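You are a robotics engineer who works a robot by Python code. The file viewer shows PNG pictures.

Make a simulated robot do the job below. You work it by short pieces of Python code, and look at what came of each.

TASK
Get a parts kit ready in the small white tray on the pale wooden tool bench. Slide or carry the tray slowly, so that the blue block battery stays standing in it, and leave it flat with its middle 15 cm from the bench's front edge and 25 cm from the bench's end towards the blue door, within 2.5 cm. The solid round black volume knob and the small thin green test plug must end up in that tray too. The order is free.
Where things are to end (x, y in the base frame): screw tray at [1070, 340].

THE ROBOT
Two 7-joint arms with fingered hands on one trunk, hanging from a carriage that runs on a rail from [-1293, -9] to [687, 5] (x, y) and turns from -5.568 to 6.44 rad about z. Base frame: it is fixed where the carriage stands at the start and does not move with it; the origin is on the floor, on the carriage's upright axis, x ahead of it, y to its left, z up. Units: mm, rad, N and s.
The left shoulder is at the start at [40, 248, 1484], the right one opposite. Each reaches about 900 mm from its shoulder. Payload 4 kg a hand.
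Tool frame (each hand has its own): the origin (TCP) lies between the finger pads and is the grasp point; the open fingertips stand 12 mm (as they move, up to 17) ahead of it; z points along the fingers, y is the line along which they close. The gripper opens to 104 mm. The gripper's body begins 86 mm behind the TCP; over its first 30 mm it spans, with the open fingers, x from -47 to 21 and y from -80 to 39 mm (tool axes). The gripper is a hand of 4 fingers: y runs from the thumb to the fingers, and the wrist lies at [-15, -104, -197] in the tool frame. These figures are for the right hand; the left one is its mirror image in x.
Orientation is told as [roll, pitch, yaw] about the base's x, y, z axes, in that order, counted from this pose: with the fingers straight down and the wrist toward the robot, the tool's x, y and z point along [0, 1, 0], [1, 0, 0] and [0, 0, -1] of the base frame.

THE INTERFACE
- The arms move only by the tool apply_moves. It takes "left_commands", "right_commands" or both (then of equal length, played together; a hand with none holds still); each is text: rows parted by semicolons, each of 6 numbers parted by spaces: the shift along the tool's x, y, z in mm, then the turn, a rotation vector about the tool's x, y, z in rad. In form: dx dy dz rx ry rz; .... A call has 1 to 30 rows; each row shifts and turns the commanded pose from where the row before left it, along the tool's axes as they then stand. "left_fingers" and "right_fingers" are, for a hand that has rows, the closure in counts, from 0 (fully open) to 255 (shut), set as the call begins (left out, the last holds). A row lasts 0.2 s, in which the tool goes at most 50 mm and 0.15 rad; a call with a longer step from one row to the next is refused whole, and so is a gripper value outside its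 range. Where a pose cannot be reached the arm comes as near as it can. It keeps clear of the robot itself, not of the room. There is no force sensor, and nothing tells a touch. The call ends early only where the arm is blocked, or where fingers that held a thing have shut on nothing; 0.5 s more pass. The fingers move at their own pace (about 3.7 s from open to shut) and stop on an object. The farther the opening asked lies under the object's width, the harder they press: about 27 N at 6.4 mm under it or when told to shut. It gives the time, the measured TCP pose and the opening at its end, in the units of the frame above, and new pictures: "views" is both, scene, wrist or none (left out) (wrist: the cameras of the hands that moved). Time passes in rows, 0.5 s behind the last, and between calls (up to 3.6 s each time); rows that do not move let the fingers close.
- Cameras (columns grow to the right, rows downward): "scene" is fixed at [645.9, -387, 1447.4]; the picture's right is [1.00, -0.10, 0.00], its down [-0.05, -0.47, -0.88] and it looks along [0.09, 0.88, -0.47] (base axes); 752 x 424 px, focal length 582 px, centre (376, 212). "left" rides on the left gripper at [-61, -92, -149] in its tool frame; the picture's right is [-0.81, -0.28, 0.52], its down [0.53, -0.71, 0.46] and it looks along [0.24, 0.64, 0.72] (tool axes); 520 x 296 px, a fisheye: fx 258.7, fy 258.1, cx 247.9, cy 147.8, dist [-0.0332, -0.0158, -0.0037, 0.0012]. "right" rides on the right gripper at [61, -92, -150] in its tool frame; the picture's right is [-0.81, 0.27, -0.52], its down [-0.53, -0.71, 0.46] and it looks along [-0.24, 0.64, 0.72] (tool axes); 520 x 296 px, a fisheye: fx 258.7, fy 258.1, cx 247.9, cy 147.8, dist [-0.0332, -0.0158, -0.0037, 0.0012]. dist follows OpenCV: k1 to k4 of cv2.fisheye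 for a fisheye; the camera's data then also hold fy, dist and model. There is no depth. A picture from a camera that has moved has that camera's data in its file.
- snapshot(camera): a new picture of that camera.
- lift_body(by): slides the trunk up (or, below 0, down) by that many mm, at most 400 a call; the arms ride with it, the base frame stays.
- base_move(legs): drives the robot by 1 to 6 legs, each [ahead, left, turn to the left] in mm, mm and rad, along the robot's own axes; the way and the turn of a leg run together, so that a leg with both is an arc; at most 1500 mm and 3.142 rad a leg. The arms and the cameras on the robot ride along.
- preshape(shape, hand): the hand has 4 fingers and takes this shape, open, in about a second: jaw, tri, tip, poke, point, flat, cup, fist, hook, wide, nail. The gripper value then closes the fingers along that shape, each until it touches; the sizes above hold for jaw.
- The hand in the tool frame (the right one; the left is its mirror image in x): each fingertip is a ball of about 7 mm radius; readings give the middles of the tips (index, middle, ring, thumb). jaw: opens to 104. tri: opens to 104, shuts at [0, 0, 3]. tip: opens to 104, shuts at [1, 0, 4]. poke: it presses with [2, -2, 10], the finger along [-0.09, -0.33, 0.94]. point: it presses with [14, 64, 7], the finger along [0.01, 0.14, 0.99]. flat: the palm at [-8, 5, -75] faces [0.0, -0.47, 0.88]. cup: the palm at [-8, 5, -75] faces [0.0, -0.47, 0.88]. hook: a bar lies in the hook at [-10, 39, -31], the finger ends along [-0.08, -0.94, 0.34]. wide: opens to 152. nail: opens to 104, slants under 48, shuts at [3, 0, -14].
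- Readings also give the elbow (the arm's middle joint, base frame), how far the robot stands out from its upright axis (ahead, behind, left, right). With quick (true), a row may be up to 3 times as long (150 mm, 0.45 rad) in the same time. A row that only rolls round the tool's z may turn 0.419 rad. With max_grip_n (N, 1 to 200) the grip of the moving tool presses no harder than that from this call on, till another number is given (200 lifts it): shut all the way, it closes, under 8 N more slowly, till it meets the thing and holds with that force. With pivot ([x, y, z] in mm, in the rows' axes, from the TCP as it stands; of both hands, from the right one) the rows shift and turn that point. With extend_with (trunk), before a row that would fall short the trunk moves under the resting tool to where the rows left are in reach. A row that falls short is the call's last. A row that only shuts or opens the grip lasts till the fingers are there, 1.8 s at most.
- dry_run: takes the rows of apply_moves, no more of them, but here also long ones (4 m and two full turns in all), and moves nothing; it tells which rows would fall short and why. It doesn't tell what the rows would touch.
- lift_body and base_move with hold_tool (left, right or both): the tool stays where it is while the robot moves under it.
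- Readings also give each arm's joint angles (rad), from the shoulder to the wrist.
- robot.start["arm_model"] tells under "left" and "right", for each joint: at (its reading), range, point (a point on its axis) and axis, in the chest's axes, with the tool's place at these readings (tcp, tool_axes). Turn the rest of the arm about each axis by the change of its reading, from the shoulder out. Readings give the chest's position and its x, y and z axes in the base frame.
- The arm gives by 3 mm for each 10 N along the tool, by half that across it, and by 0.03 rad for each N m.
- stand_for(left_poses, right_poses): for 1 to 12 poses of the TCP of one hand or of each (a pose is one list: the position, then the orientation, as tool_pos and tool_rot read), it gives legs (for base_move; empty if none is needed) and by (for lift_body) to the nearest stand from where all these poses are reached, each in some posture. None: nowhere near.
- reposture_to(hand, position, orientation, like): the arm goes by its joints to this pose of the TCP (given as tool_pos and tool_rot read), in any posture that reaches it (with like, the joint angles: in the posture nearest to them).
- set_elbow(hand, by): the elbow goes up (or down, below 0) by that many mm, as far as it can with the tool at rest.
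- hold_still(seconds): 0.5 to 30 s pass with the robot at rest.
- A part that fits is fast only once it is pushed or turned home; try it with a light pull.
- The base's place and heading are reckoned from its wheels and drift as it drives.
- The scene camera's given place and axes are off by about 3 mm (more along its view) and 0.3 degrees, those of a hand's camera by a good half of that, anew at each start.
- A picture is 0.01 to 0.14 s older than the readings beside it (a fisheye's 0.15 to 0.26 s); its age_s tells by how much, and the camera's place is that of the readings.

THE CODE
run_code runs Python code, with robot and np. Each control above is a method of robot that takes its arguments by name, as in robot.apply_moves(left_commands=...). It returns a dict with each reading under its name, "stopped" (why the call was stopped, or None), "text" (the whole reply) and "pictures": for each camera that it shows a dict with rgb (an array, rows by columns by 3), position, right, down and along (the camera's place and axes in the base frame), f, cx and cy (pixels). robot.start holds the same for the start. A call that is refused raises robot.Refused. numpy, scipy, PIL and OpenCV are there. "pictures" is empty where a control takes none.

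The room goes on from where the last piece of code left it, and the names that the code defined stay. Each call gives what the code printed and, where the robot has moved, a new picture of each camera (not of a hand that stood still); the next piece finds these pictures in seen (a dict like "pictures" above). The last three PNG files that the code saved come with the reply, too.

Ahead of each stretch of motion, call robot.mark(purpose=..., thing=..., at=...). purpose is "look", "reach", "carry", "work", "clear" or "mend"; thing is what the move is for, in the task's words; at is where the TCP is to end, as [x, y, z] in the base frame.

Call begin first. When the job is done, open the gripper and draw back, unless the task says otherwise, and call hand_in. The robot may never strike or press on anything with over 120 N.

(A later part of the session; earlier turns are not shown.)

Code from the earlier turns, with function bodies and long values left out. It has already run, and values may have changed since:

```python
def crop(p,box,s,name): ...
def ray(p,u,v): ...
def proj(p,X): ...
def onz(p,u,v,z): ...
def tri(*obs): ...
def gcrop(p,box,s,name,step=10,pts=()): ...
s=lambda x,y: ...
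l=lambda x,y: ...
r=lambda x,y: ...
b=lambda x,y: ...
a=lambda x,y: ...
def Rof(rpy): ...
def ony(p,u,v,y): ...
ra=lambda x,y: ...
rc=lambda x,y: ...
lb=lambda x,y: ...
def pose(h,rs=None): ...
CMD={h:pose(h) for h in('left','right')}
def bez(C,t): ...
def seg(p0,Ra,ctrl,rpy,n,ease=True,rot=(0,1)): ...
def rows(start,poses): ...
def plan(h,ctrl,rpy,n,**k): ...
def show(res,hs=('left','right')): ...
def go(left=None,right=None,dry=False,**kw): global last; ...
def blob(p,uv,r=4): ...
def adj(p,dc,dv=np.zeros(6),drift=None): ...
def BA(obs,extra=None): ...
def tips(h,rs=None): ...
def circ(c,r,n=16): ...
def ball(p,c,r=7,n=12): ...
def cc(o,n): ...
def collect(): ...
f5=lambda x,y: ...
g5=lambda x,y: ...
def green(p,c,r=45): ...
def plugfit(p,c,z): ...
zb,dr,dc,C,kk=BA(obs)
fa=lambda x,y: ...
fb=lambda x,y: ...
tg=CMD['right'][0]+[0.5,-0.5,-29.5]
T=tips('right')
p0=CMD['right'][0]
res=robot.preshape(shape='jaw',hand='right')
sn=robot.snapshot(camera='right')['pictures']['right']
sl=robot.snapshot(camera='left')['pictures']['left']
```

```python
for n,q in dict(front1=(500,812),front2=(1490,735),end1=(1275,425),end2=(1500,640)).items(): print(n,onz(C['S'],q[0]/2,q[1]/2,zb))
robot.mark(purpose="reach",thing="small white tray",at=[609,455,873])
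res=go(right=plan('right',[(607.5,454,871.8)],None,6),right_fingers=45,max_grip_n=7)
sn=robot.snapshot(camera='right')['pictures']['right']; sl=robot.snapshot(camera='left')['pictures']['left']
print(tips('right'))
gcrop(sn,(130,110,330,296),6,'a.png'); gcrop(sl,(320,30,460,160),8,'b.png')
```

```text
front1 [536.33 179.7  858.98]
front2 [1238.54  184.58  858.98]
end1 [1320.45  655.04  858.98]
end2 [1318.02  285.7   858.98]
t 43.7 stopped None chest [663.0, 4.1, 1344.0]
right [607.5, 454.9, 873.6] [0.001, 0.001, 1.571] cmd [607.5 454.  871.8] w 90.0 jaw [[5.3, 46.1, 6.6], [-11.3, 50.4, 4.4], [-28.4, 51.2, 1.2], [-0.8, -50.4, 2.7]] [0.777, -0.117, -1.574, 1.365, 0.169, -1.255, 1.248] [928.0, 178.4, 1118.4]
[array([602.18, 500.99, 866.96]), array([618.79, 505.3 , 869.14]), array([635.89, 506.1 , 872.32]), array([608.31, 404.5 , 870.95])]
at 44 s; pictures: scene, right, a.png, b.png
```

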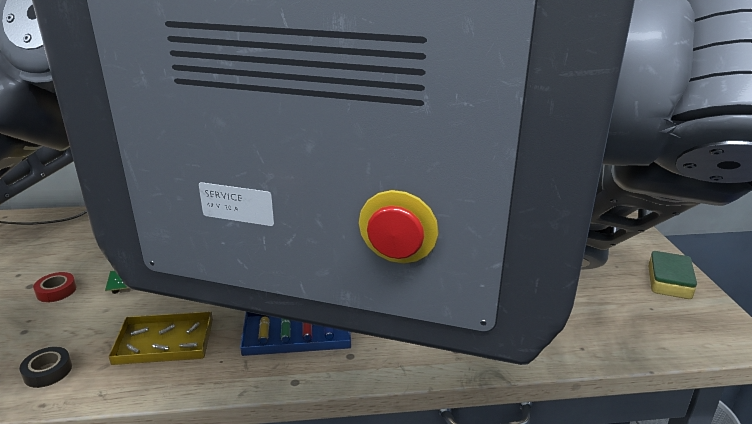

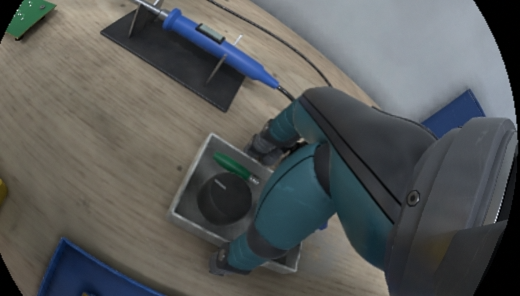

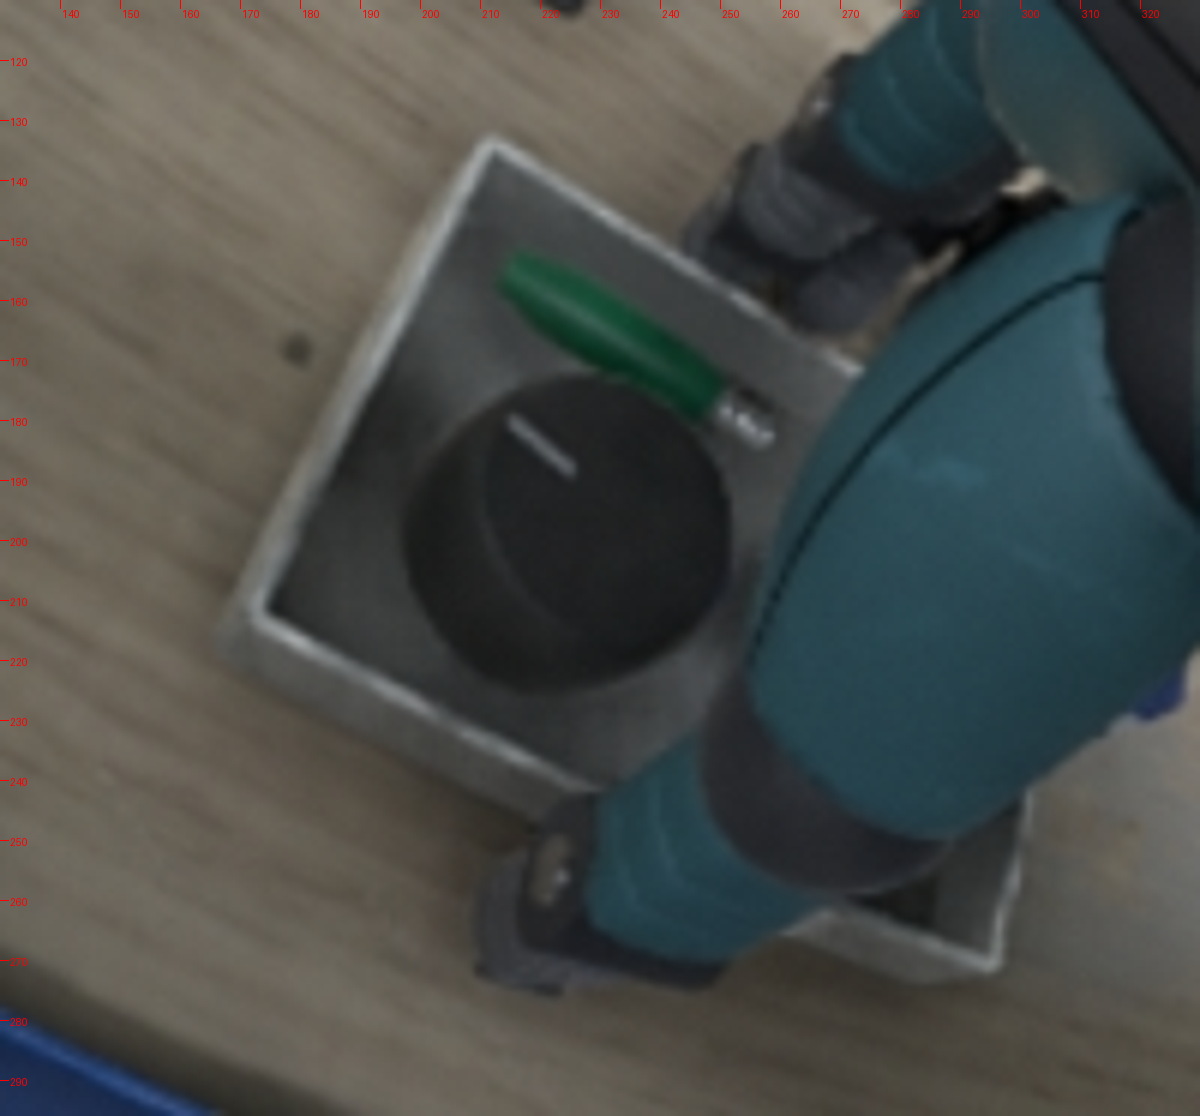

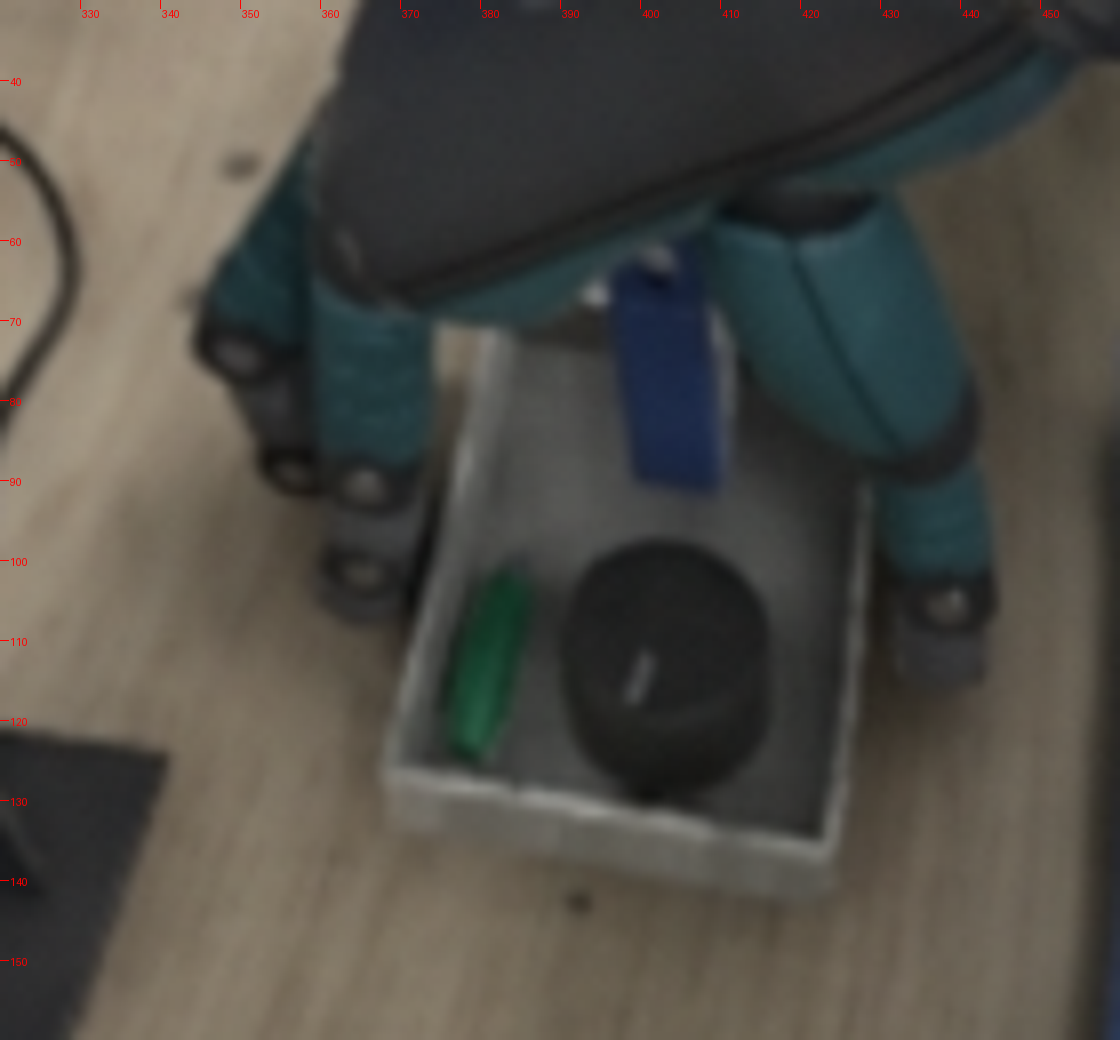

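```python
res=go(right=[CMD['right']],right_fingers=255,max_grip_n=7)
sn=robot.snapshot(camera='right')['pictures']['right']; sl=robot.snapshot(camera='left')['pictures']['left']
print(tips('right'))
gcrop(sn,(130,110,330,296),6,'a.png'); gcrop(sl,(320,30,460,160),8,'b.png')
```

```text
t 45.3 stopped None chest [663.0, 4.1, 1343.9]
right [607.7, 454.8, 873.4] [0.001, -0.001, 1.571] cmd [607.5 454.  871.8] w 76.9 jaw [[6.5, 49.0, 6.6], [-10.5, 42.2, 3.9], [-27.3, 43.5, 1.2], [-0.6, -40.7, 2.6]] [0.777, -0.117, -1.576, 1.365, 0.168, -1.255, 1.248] [928.1, 182.2, 1116.1]
[array([601.18, 503.81, 866.86]), array([618.19, 497.01, 869.53]), array([634.99, 498.31, 872.22]), array([608.31, 414.1 , 870.76])]
at 45 s; pictures: scene, right, a.png, b.png
```

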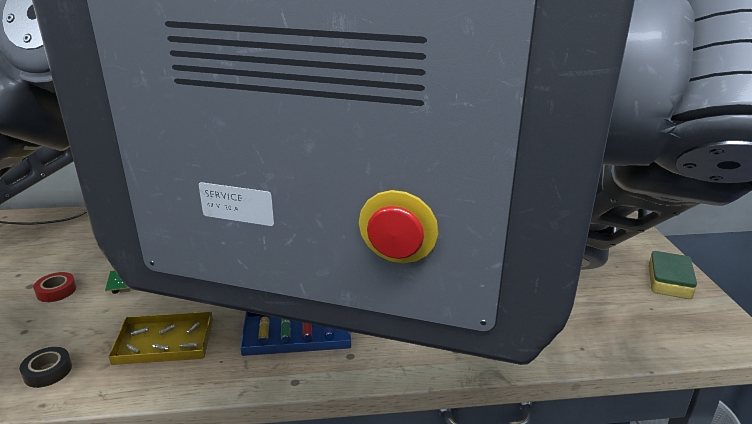

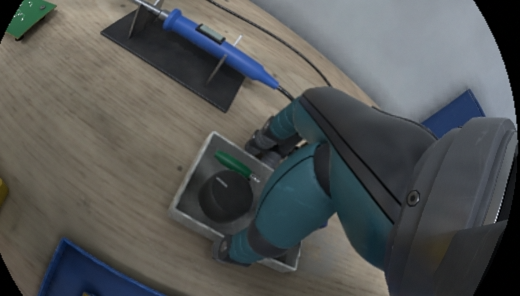

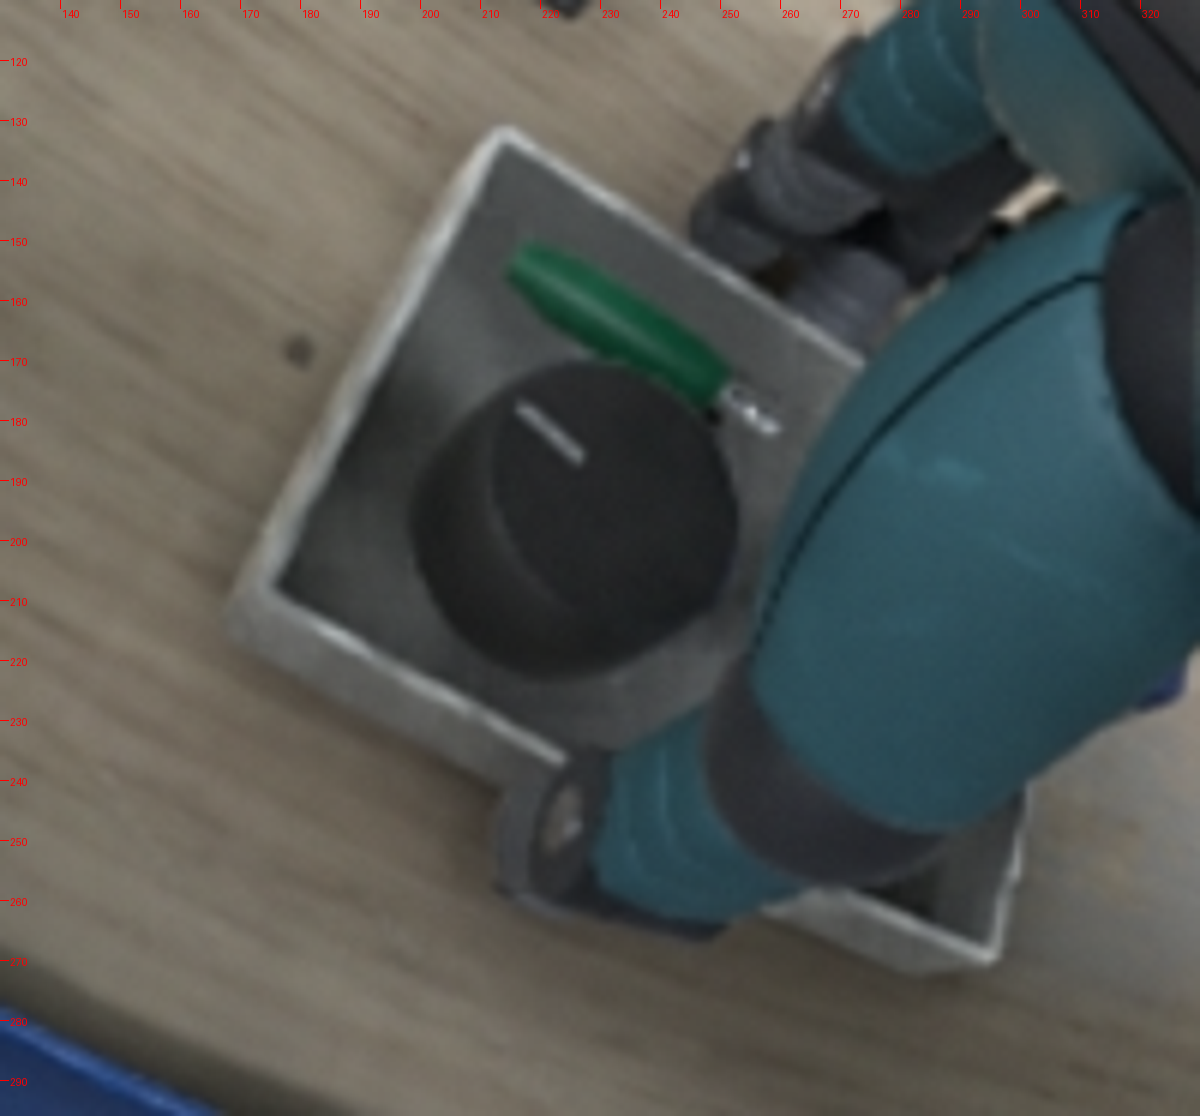

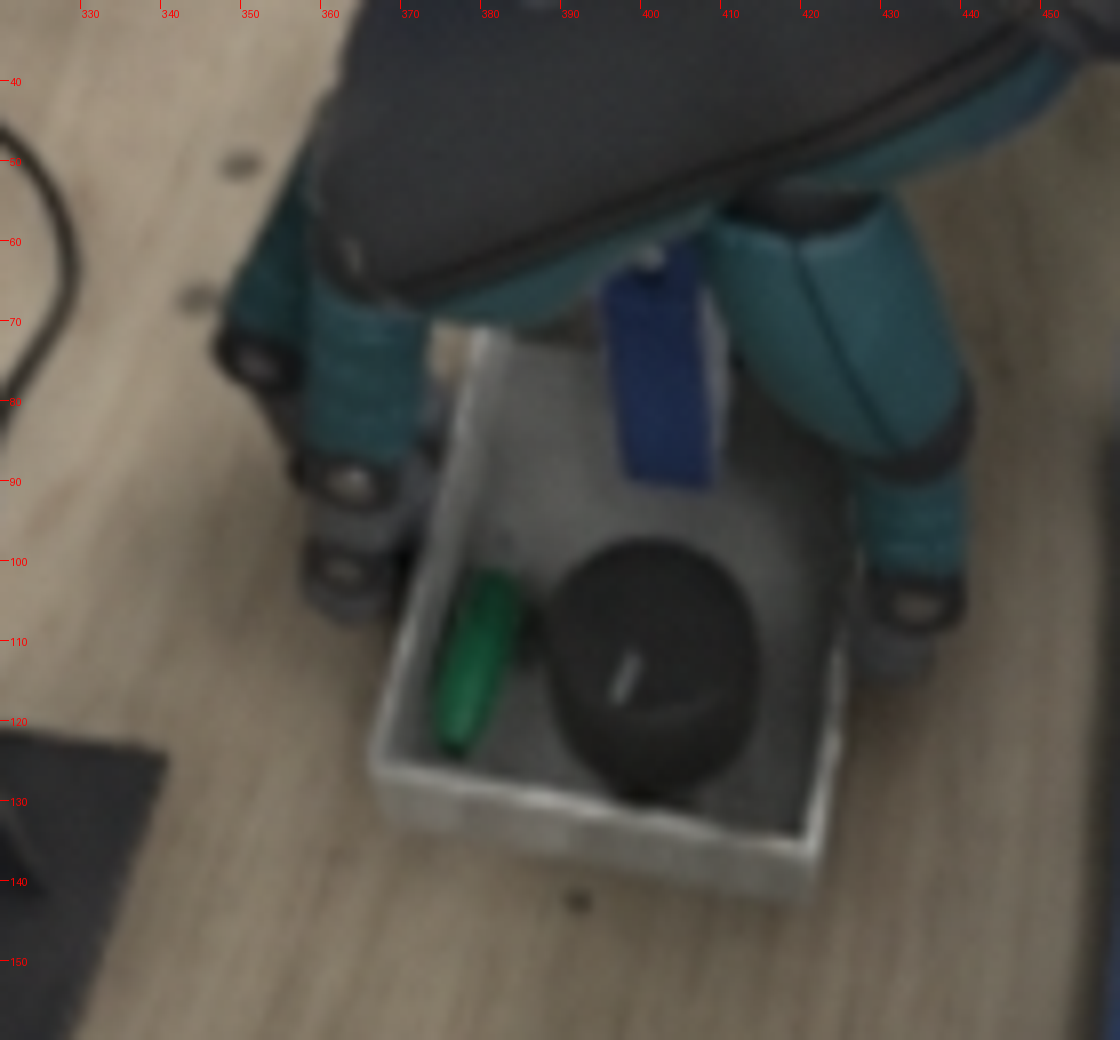

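```python
robot.mark(purpose="carry",thing="small white tray",at=[1062,337,874])
p0,Q=CMD['right']
res=go(right=[(p0+[0,0,z],Q) for z in(0.7,1.5,2.3,3)])
sn=robot.snapshot(camera='right')['pictures']['right']; sl=robot.snapshot(camera='left')['pictures']['left']
print(tips('right'))
gcrop(sn,(130,110,330,296),6,'a.png'); gcrop(sl,(320,30,460,160),8,'b.png')
```

```text
t 46.4 stopped None chest [663.1, 4.0, 1344.0]
right [606.1, 453.3, 876.4] [0.001, -0.001, 1.571] cmd [607.5 454.  874.8] w 73.8 jaw [[6.0, 47.6, 5.8], [-11.4, 41.0, 4.7], [-27.0, 42.0, 1.3], [0.9, -41.0, 2.6]] [0.777, -0.115, -1.573, 1.374, 0.169, -1.262, 1.246] [928.7, 180.5, 1117.1]
[array([600.08, 500.9 , 870.65]), array([617.49, 494.31, 871.73]), array([633.09, 495.31, 875.12]), array([605.21, 412.3 , 873.76])]
at 46 s; pictures: scene, a.png, b.png
```

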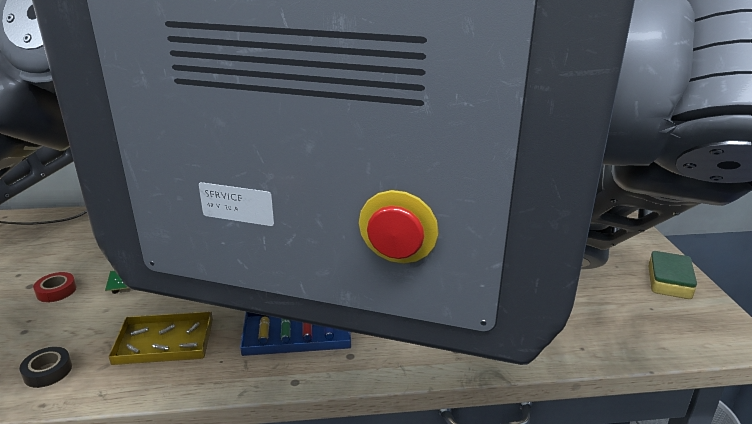

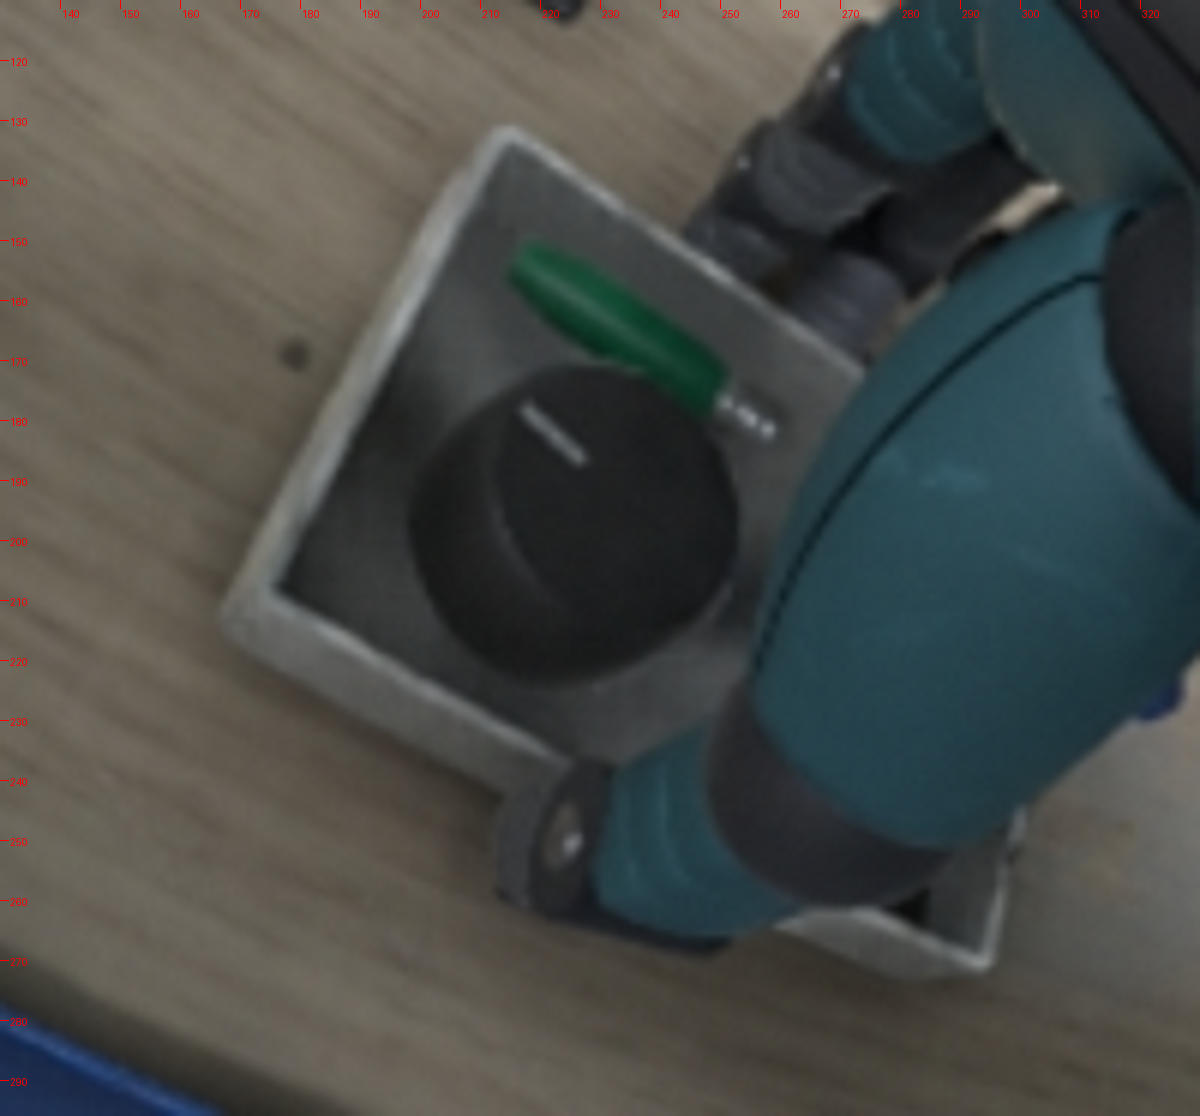

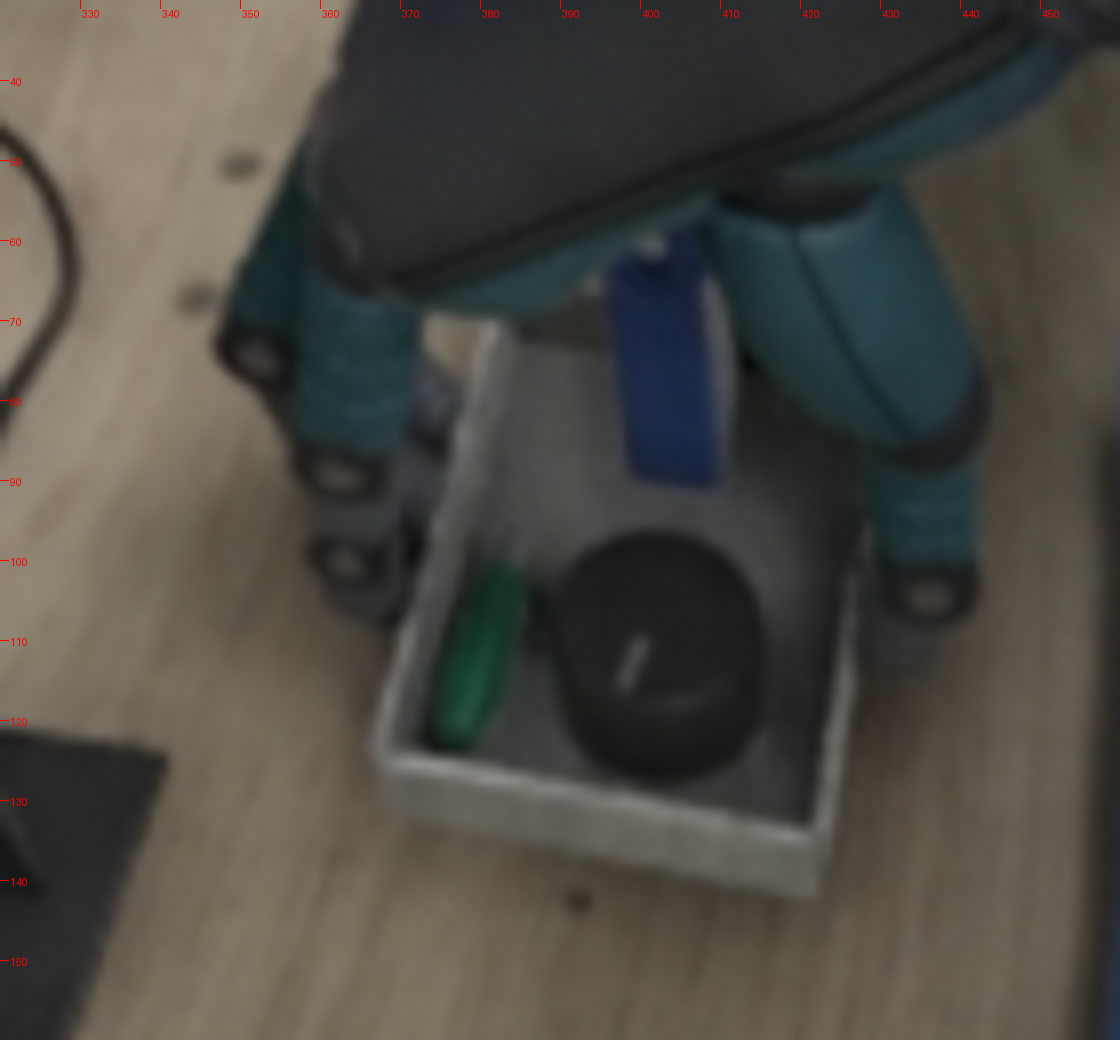

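```python
cr=adj(sn,dc['R']); fa=lambda x,y:(cr,130+x/6,110+y/6)
BL,FL,FR=[onz(*fa(*q),877) for q in((508,133),(265,590),(988,965))]
tc=(BL+FR)/2; print(BL,FL,FR,tc)
p0,Q=CMD['right']
end=p0+np.r_[np.array([1070,338])-tc[:2],0]; print(end)
Cp=[p0,p0+[170,0,0],end+[-120,45,0],end]
ts=np.linspace(0,1,500);X=np.array([bez(Cp,t) for t in ts]);sl_=np.r_[0,np.cumsum(np.linalg.norm(np.diff(X,axis=0),axis=1))]
ramp=0.5-0.5*np.cos(np.pi*np.arange(1,7)/7); v=np.r_[ramp,np.ones(18),ramp[::-1]]; e=np.cumsum(v)/v.sum()
dz=np.r_[np.zeros(26),-0.6,-1.3,-2,-2.5]
pr=[(bez(Cp,np.interp(x*sl_[-1],sl_,ts))+[0,0,z],Q) for x,z in zip(e,dz)]
print('peak mm/s',sl_[-1]/v.sum()/0.2)
txt=robot.dry_run(right_commands=rows(CMD['right'],pr))['text'];print(txt)
if 'every row is in reach' in txt:
    robot.mark(purpose="carry",thing="small white tray",at=[round(x) for x in pr[-1][0]])
    res=go(right=pr)
    sn=robot.snapshot(camera='right')['pictures']['right']
    gcrop(sn,(130,110,330,296),6,'a.png')
```

```text
[567.29 492.66 877.  ] [566.32 422.29 877.  ] [666.26 419.91 877.  ] [616.78 456.29 877.  ]
[1060.72  335.71  874.8 ]
peak mm/s 98.1868616184263
every row is in reach
right fingertips at the last pose, as now bent (base frame): [[1054.0, 383.0, 867.0], [1071.0, 377.0, 869.0], [1087.0, 378.0, 872.0], [1059.0, 295.0, 870.0]]
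t 52.6 stopped None chest [663.1, 4.1, 1344.3]
right [1059.3, 336.0, 873.8] [0.001, -0.003, 1.573] cmd [1060.72  335.71  872.3 ] w 73.7 jaw [[6.0, 47.6, 5.8], [-11.4, 41.0, 4.7], [-27.8, 42.7, 0.8], [0.1, -41.8, 3.2]] [0.82, 1.147, -1.515, 1.963, 0.445, -0.634, 0.929] [1214.1, -46.5, 1235.1]
at 53 s; pictures: scene, right, a.png
```

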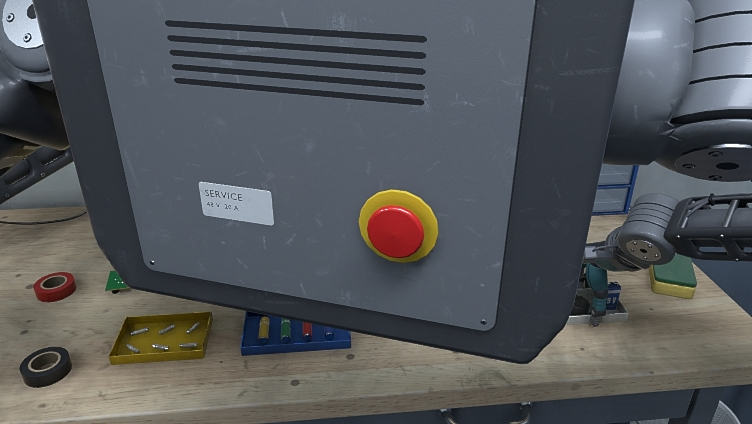

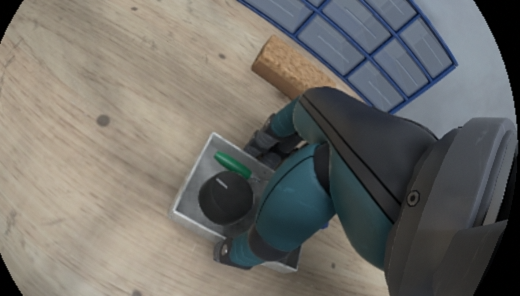

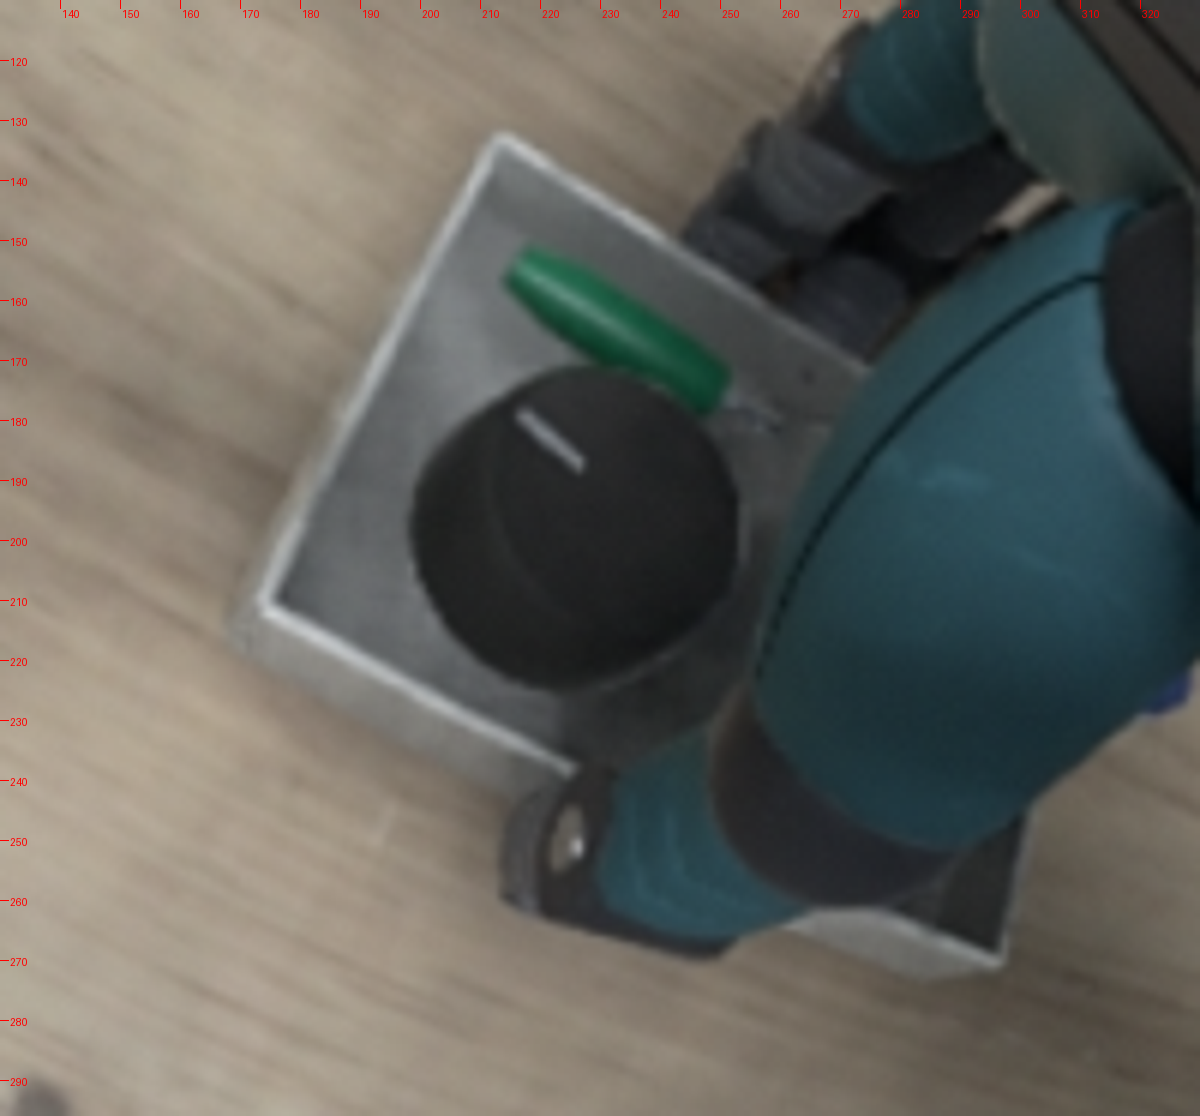

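```python
cr=adj(sn,dc['R']); fa=lambda x,y:(cr,130+x/6,110+y/6)
BL,FL,FR=[onz(*fa(*q),875.5) for q in((500,137),(265,604),(1000,963))]
print(BL,FL,FR,(BL+FR)/2)
ss=dict(C['S']);ss['rgb']=seen['scene']['rgb']
gcrop(ss,(550,260,650,340),12,'a.png',10,[(1120,305,zb),(1120,305,zb+16),(1020,305,zb+16),(1020,305,zb)])
```

```text
[1018.15  371.92  875.5 ] [1018.57  301.92  875.5 ] [1118.93  301.95  875.5 ] [1068.54  336.93  875.5 ]
at 53 s; pictures: a.png
```

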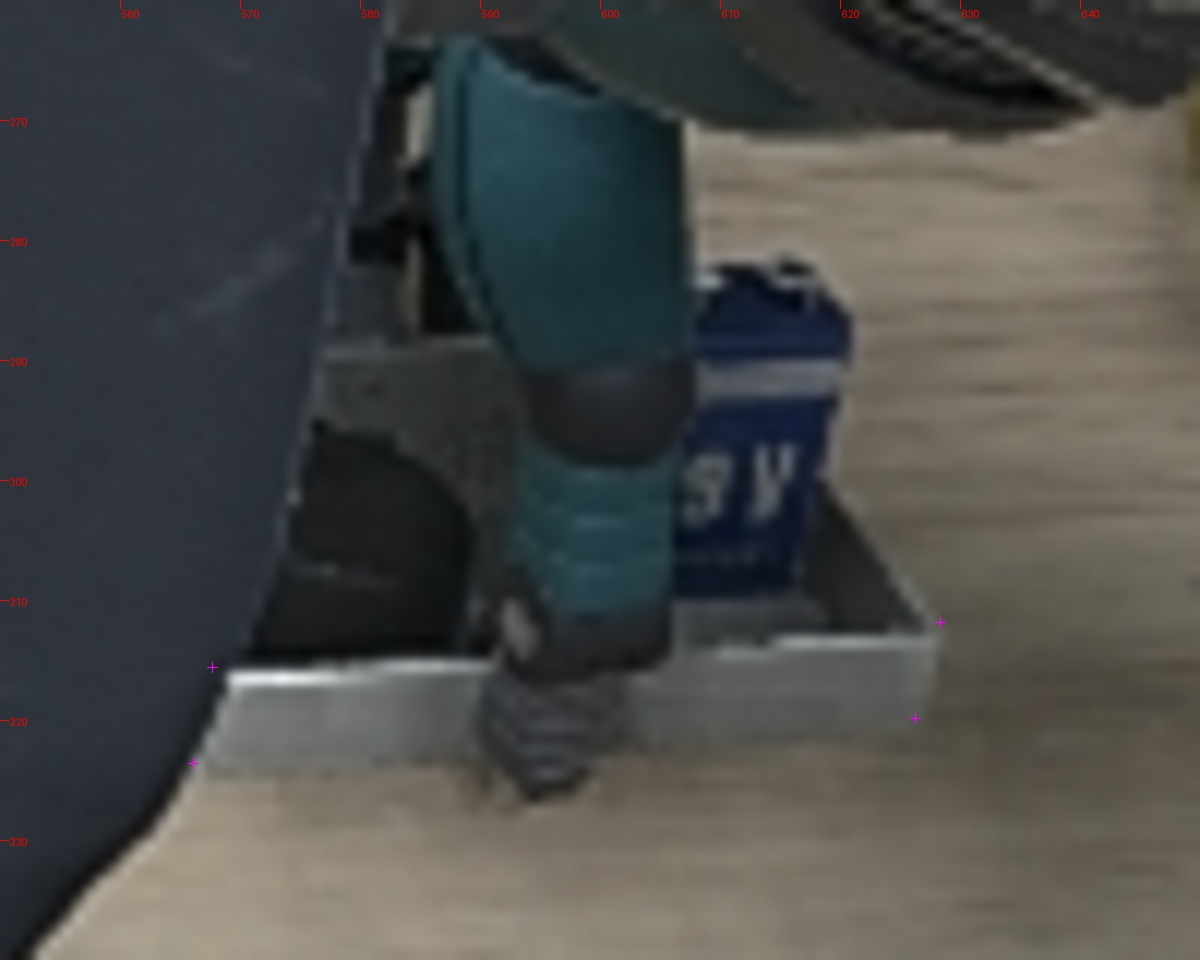

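```python
p0,Q=CMD['right']
tg=p0+[25,-25,140]
robot.mark(purpose="clear",thing="small white tray",at=[round(x) for x in tg])
res=go(right=[CMD['right']],right_fingers=30)
if res['right_gripper_width']>82:
    res=go(right=plan('right',[p0+[0,0,80],p0+[0,0,110],tg],None,8),right_fingers=0)
sn=robot.snapshot(camera='right')['pictures']['right']; s2=robot.snapshot(camera='scene')['pictures']['scene']
cr=adj(sn,dc['R'])
gcrop(cr,(90,130,270,290),6,'a.png',10,[(1070+i,340+j,875.5) for i in(-50,50) for j in(-35,35)])
gcrop(s2,(550,260,650,340),10,'b.png')
crop(robot.snapshot(camera='left')['pictures']['left'],(0,0,520,296),2,'c.png')
```

```text
t 54.0 stopped None chest [663.1, 4.1, 1344.3]
right [1060.2, 337.6, 871.2] [0.001, -0.001, 1.571] cmd [1060.72  335.71  872.3 ] w 95.7 jaw [[6.0, 48.9, 6.1], [-10.4, 53.3, 4.3], [-27.5, 52.9, 0.1], [-0.3, -54.2, 2.8]] [0.82, 1.145, -1.515, 1.96, 0.449, -0.634, 0.927] [1215.5, -46.0, 1236.9]
t 56.1 stopped None chest [662.5, 4.3, 1343.0]
right [1086.0, 310.8, 1012.9] [0.001, -0.001, 1.573] cmd [1085.72  310.71 1012.3 ] w 94.3 jaw [[6.1, 59.1, 2.9], [-10.9, 58.8, 3.7], [-27.6, 59.2, 0.1], [0.1, -59.6, 1.1]] [1.045, 1.431, -1.447, 2.25, 0.852, -0.759, 0.688] [1228.6, -108.0, 1310.2]
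at 58 s; pictures: scene, right, a.png, b.png, c.png
```

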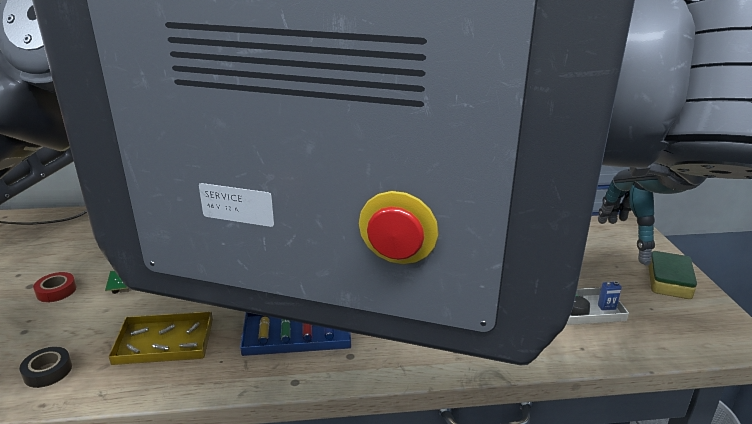

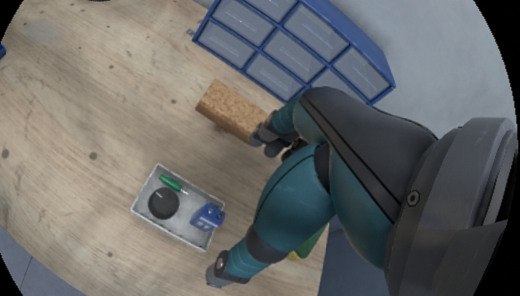

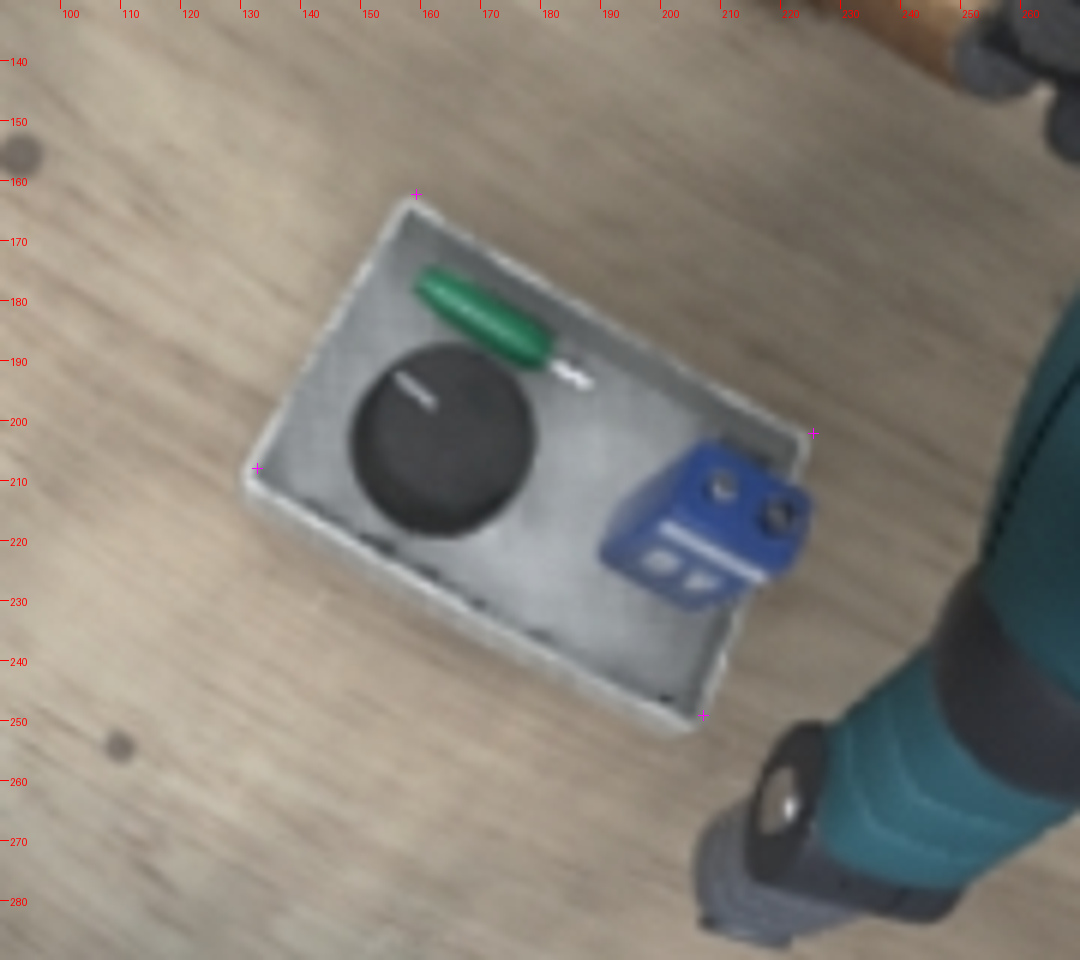

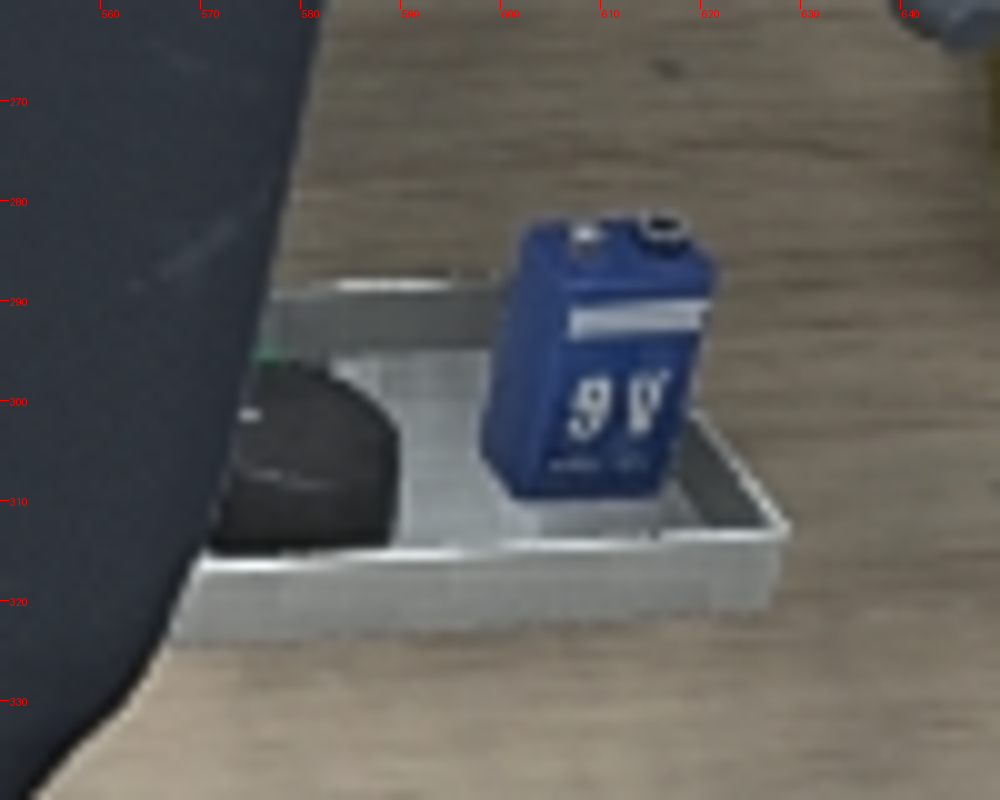

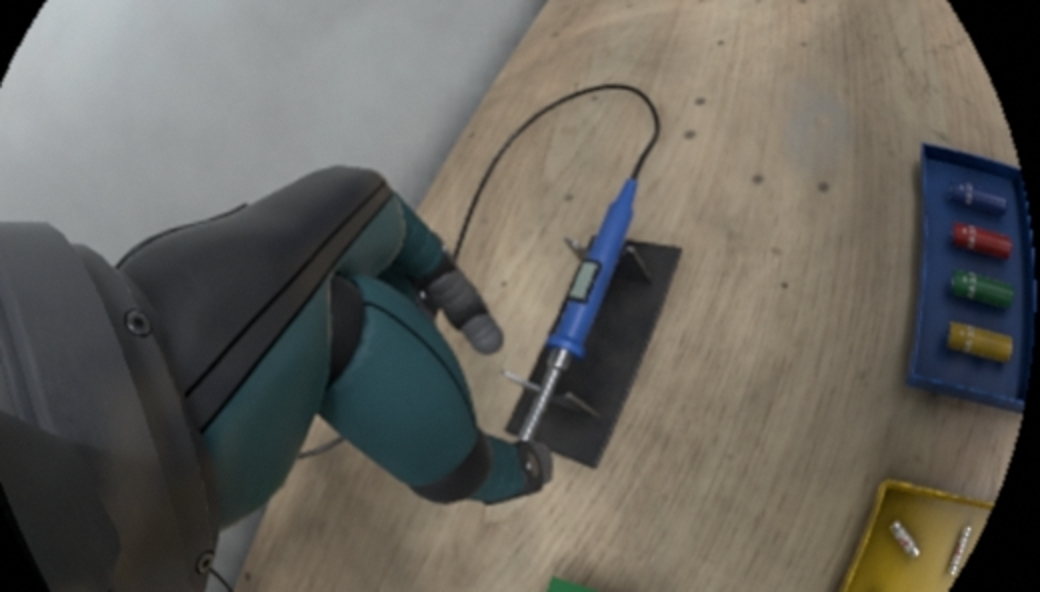

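Request:
hand_in()

```text
Handed in.
```

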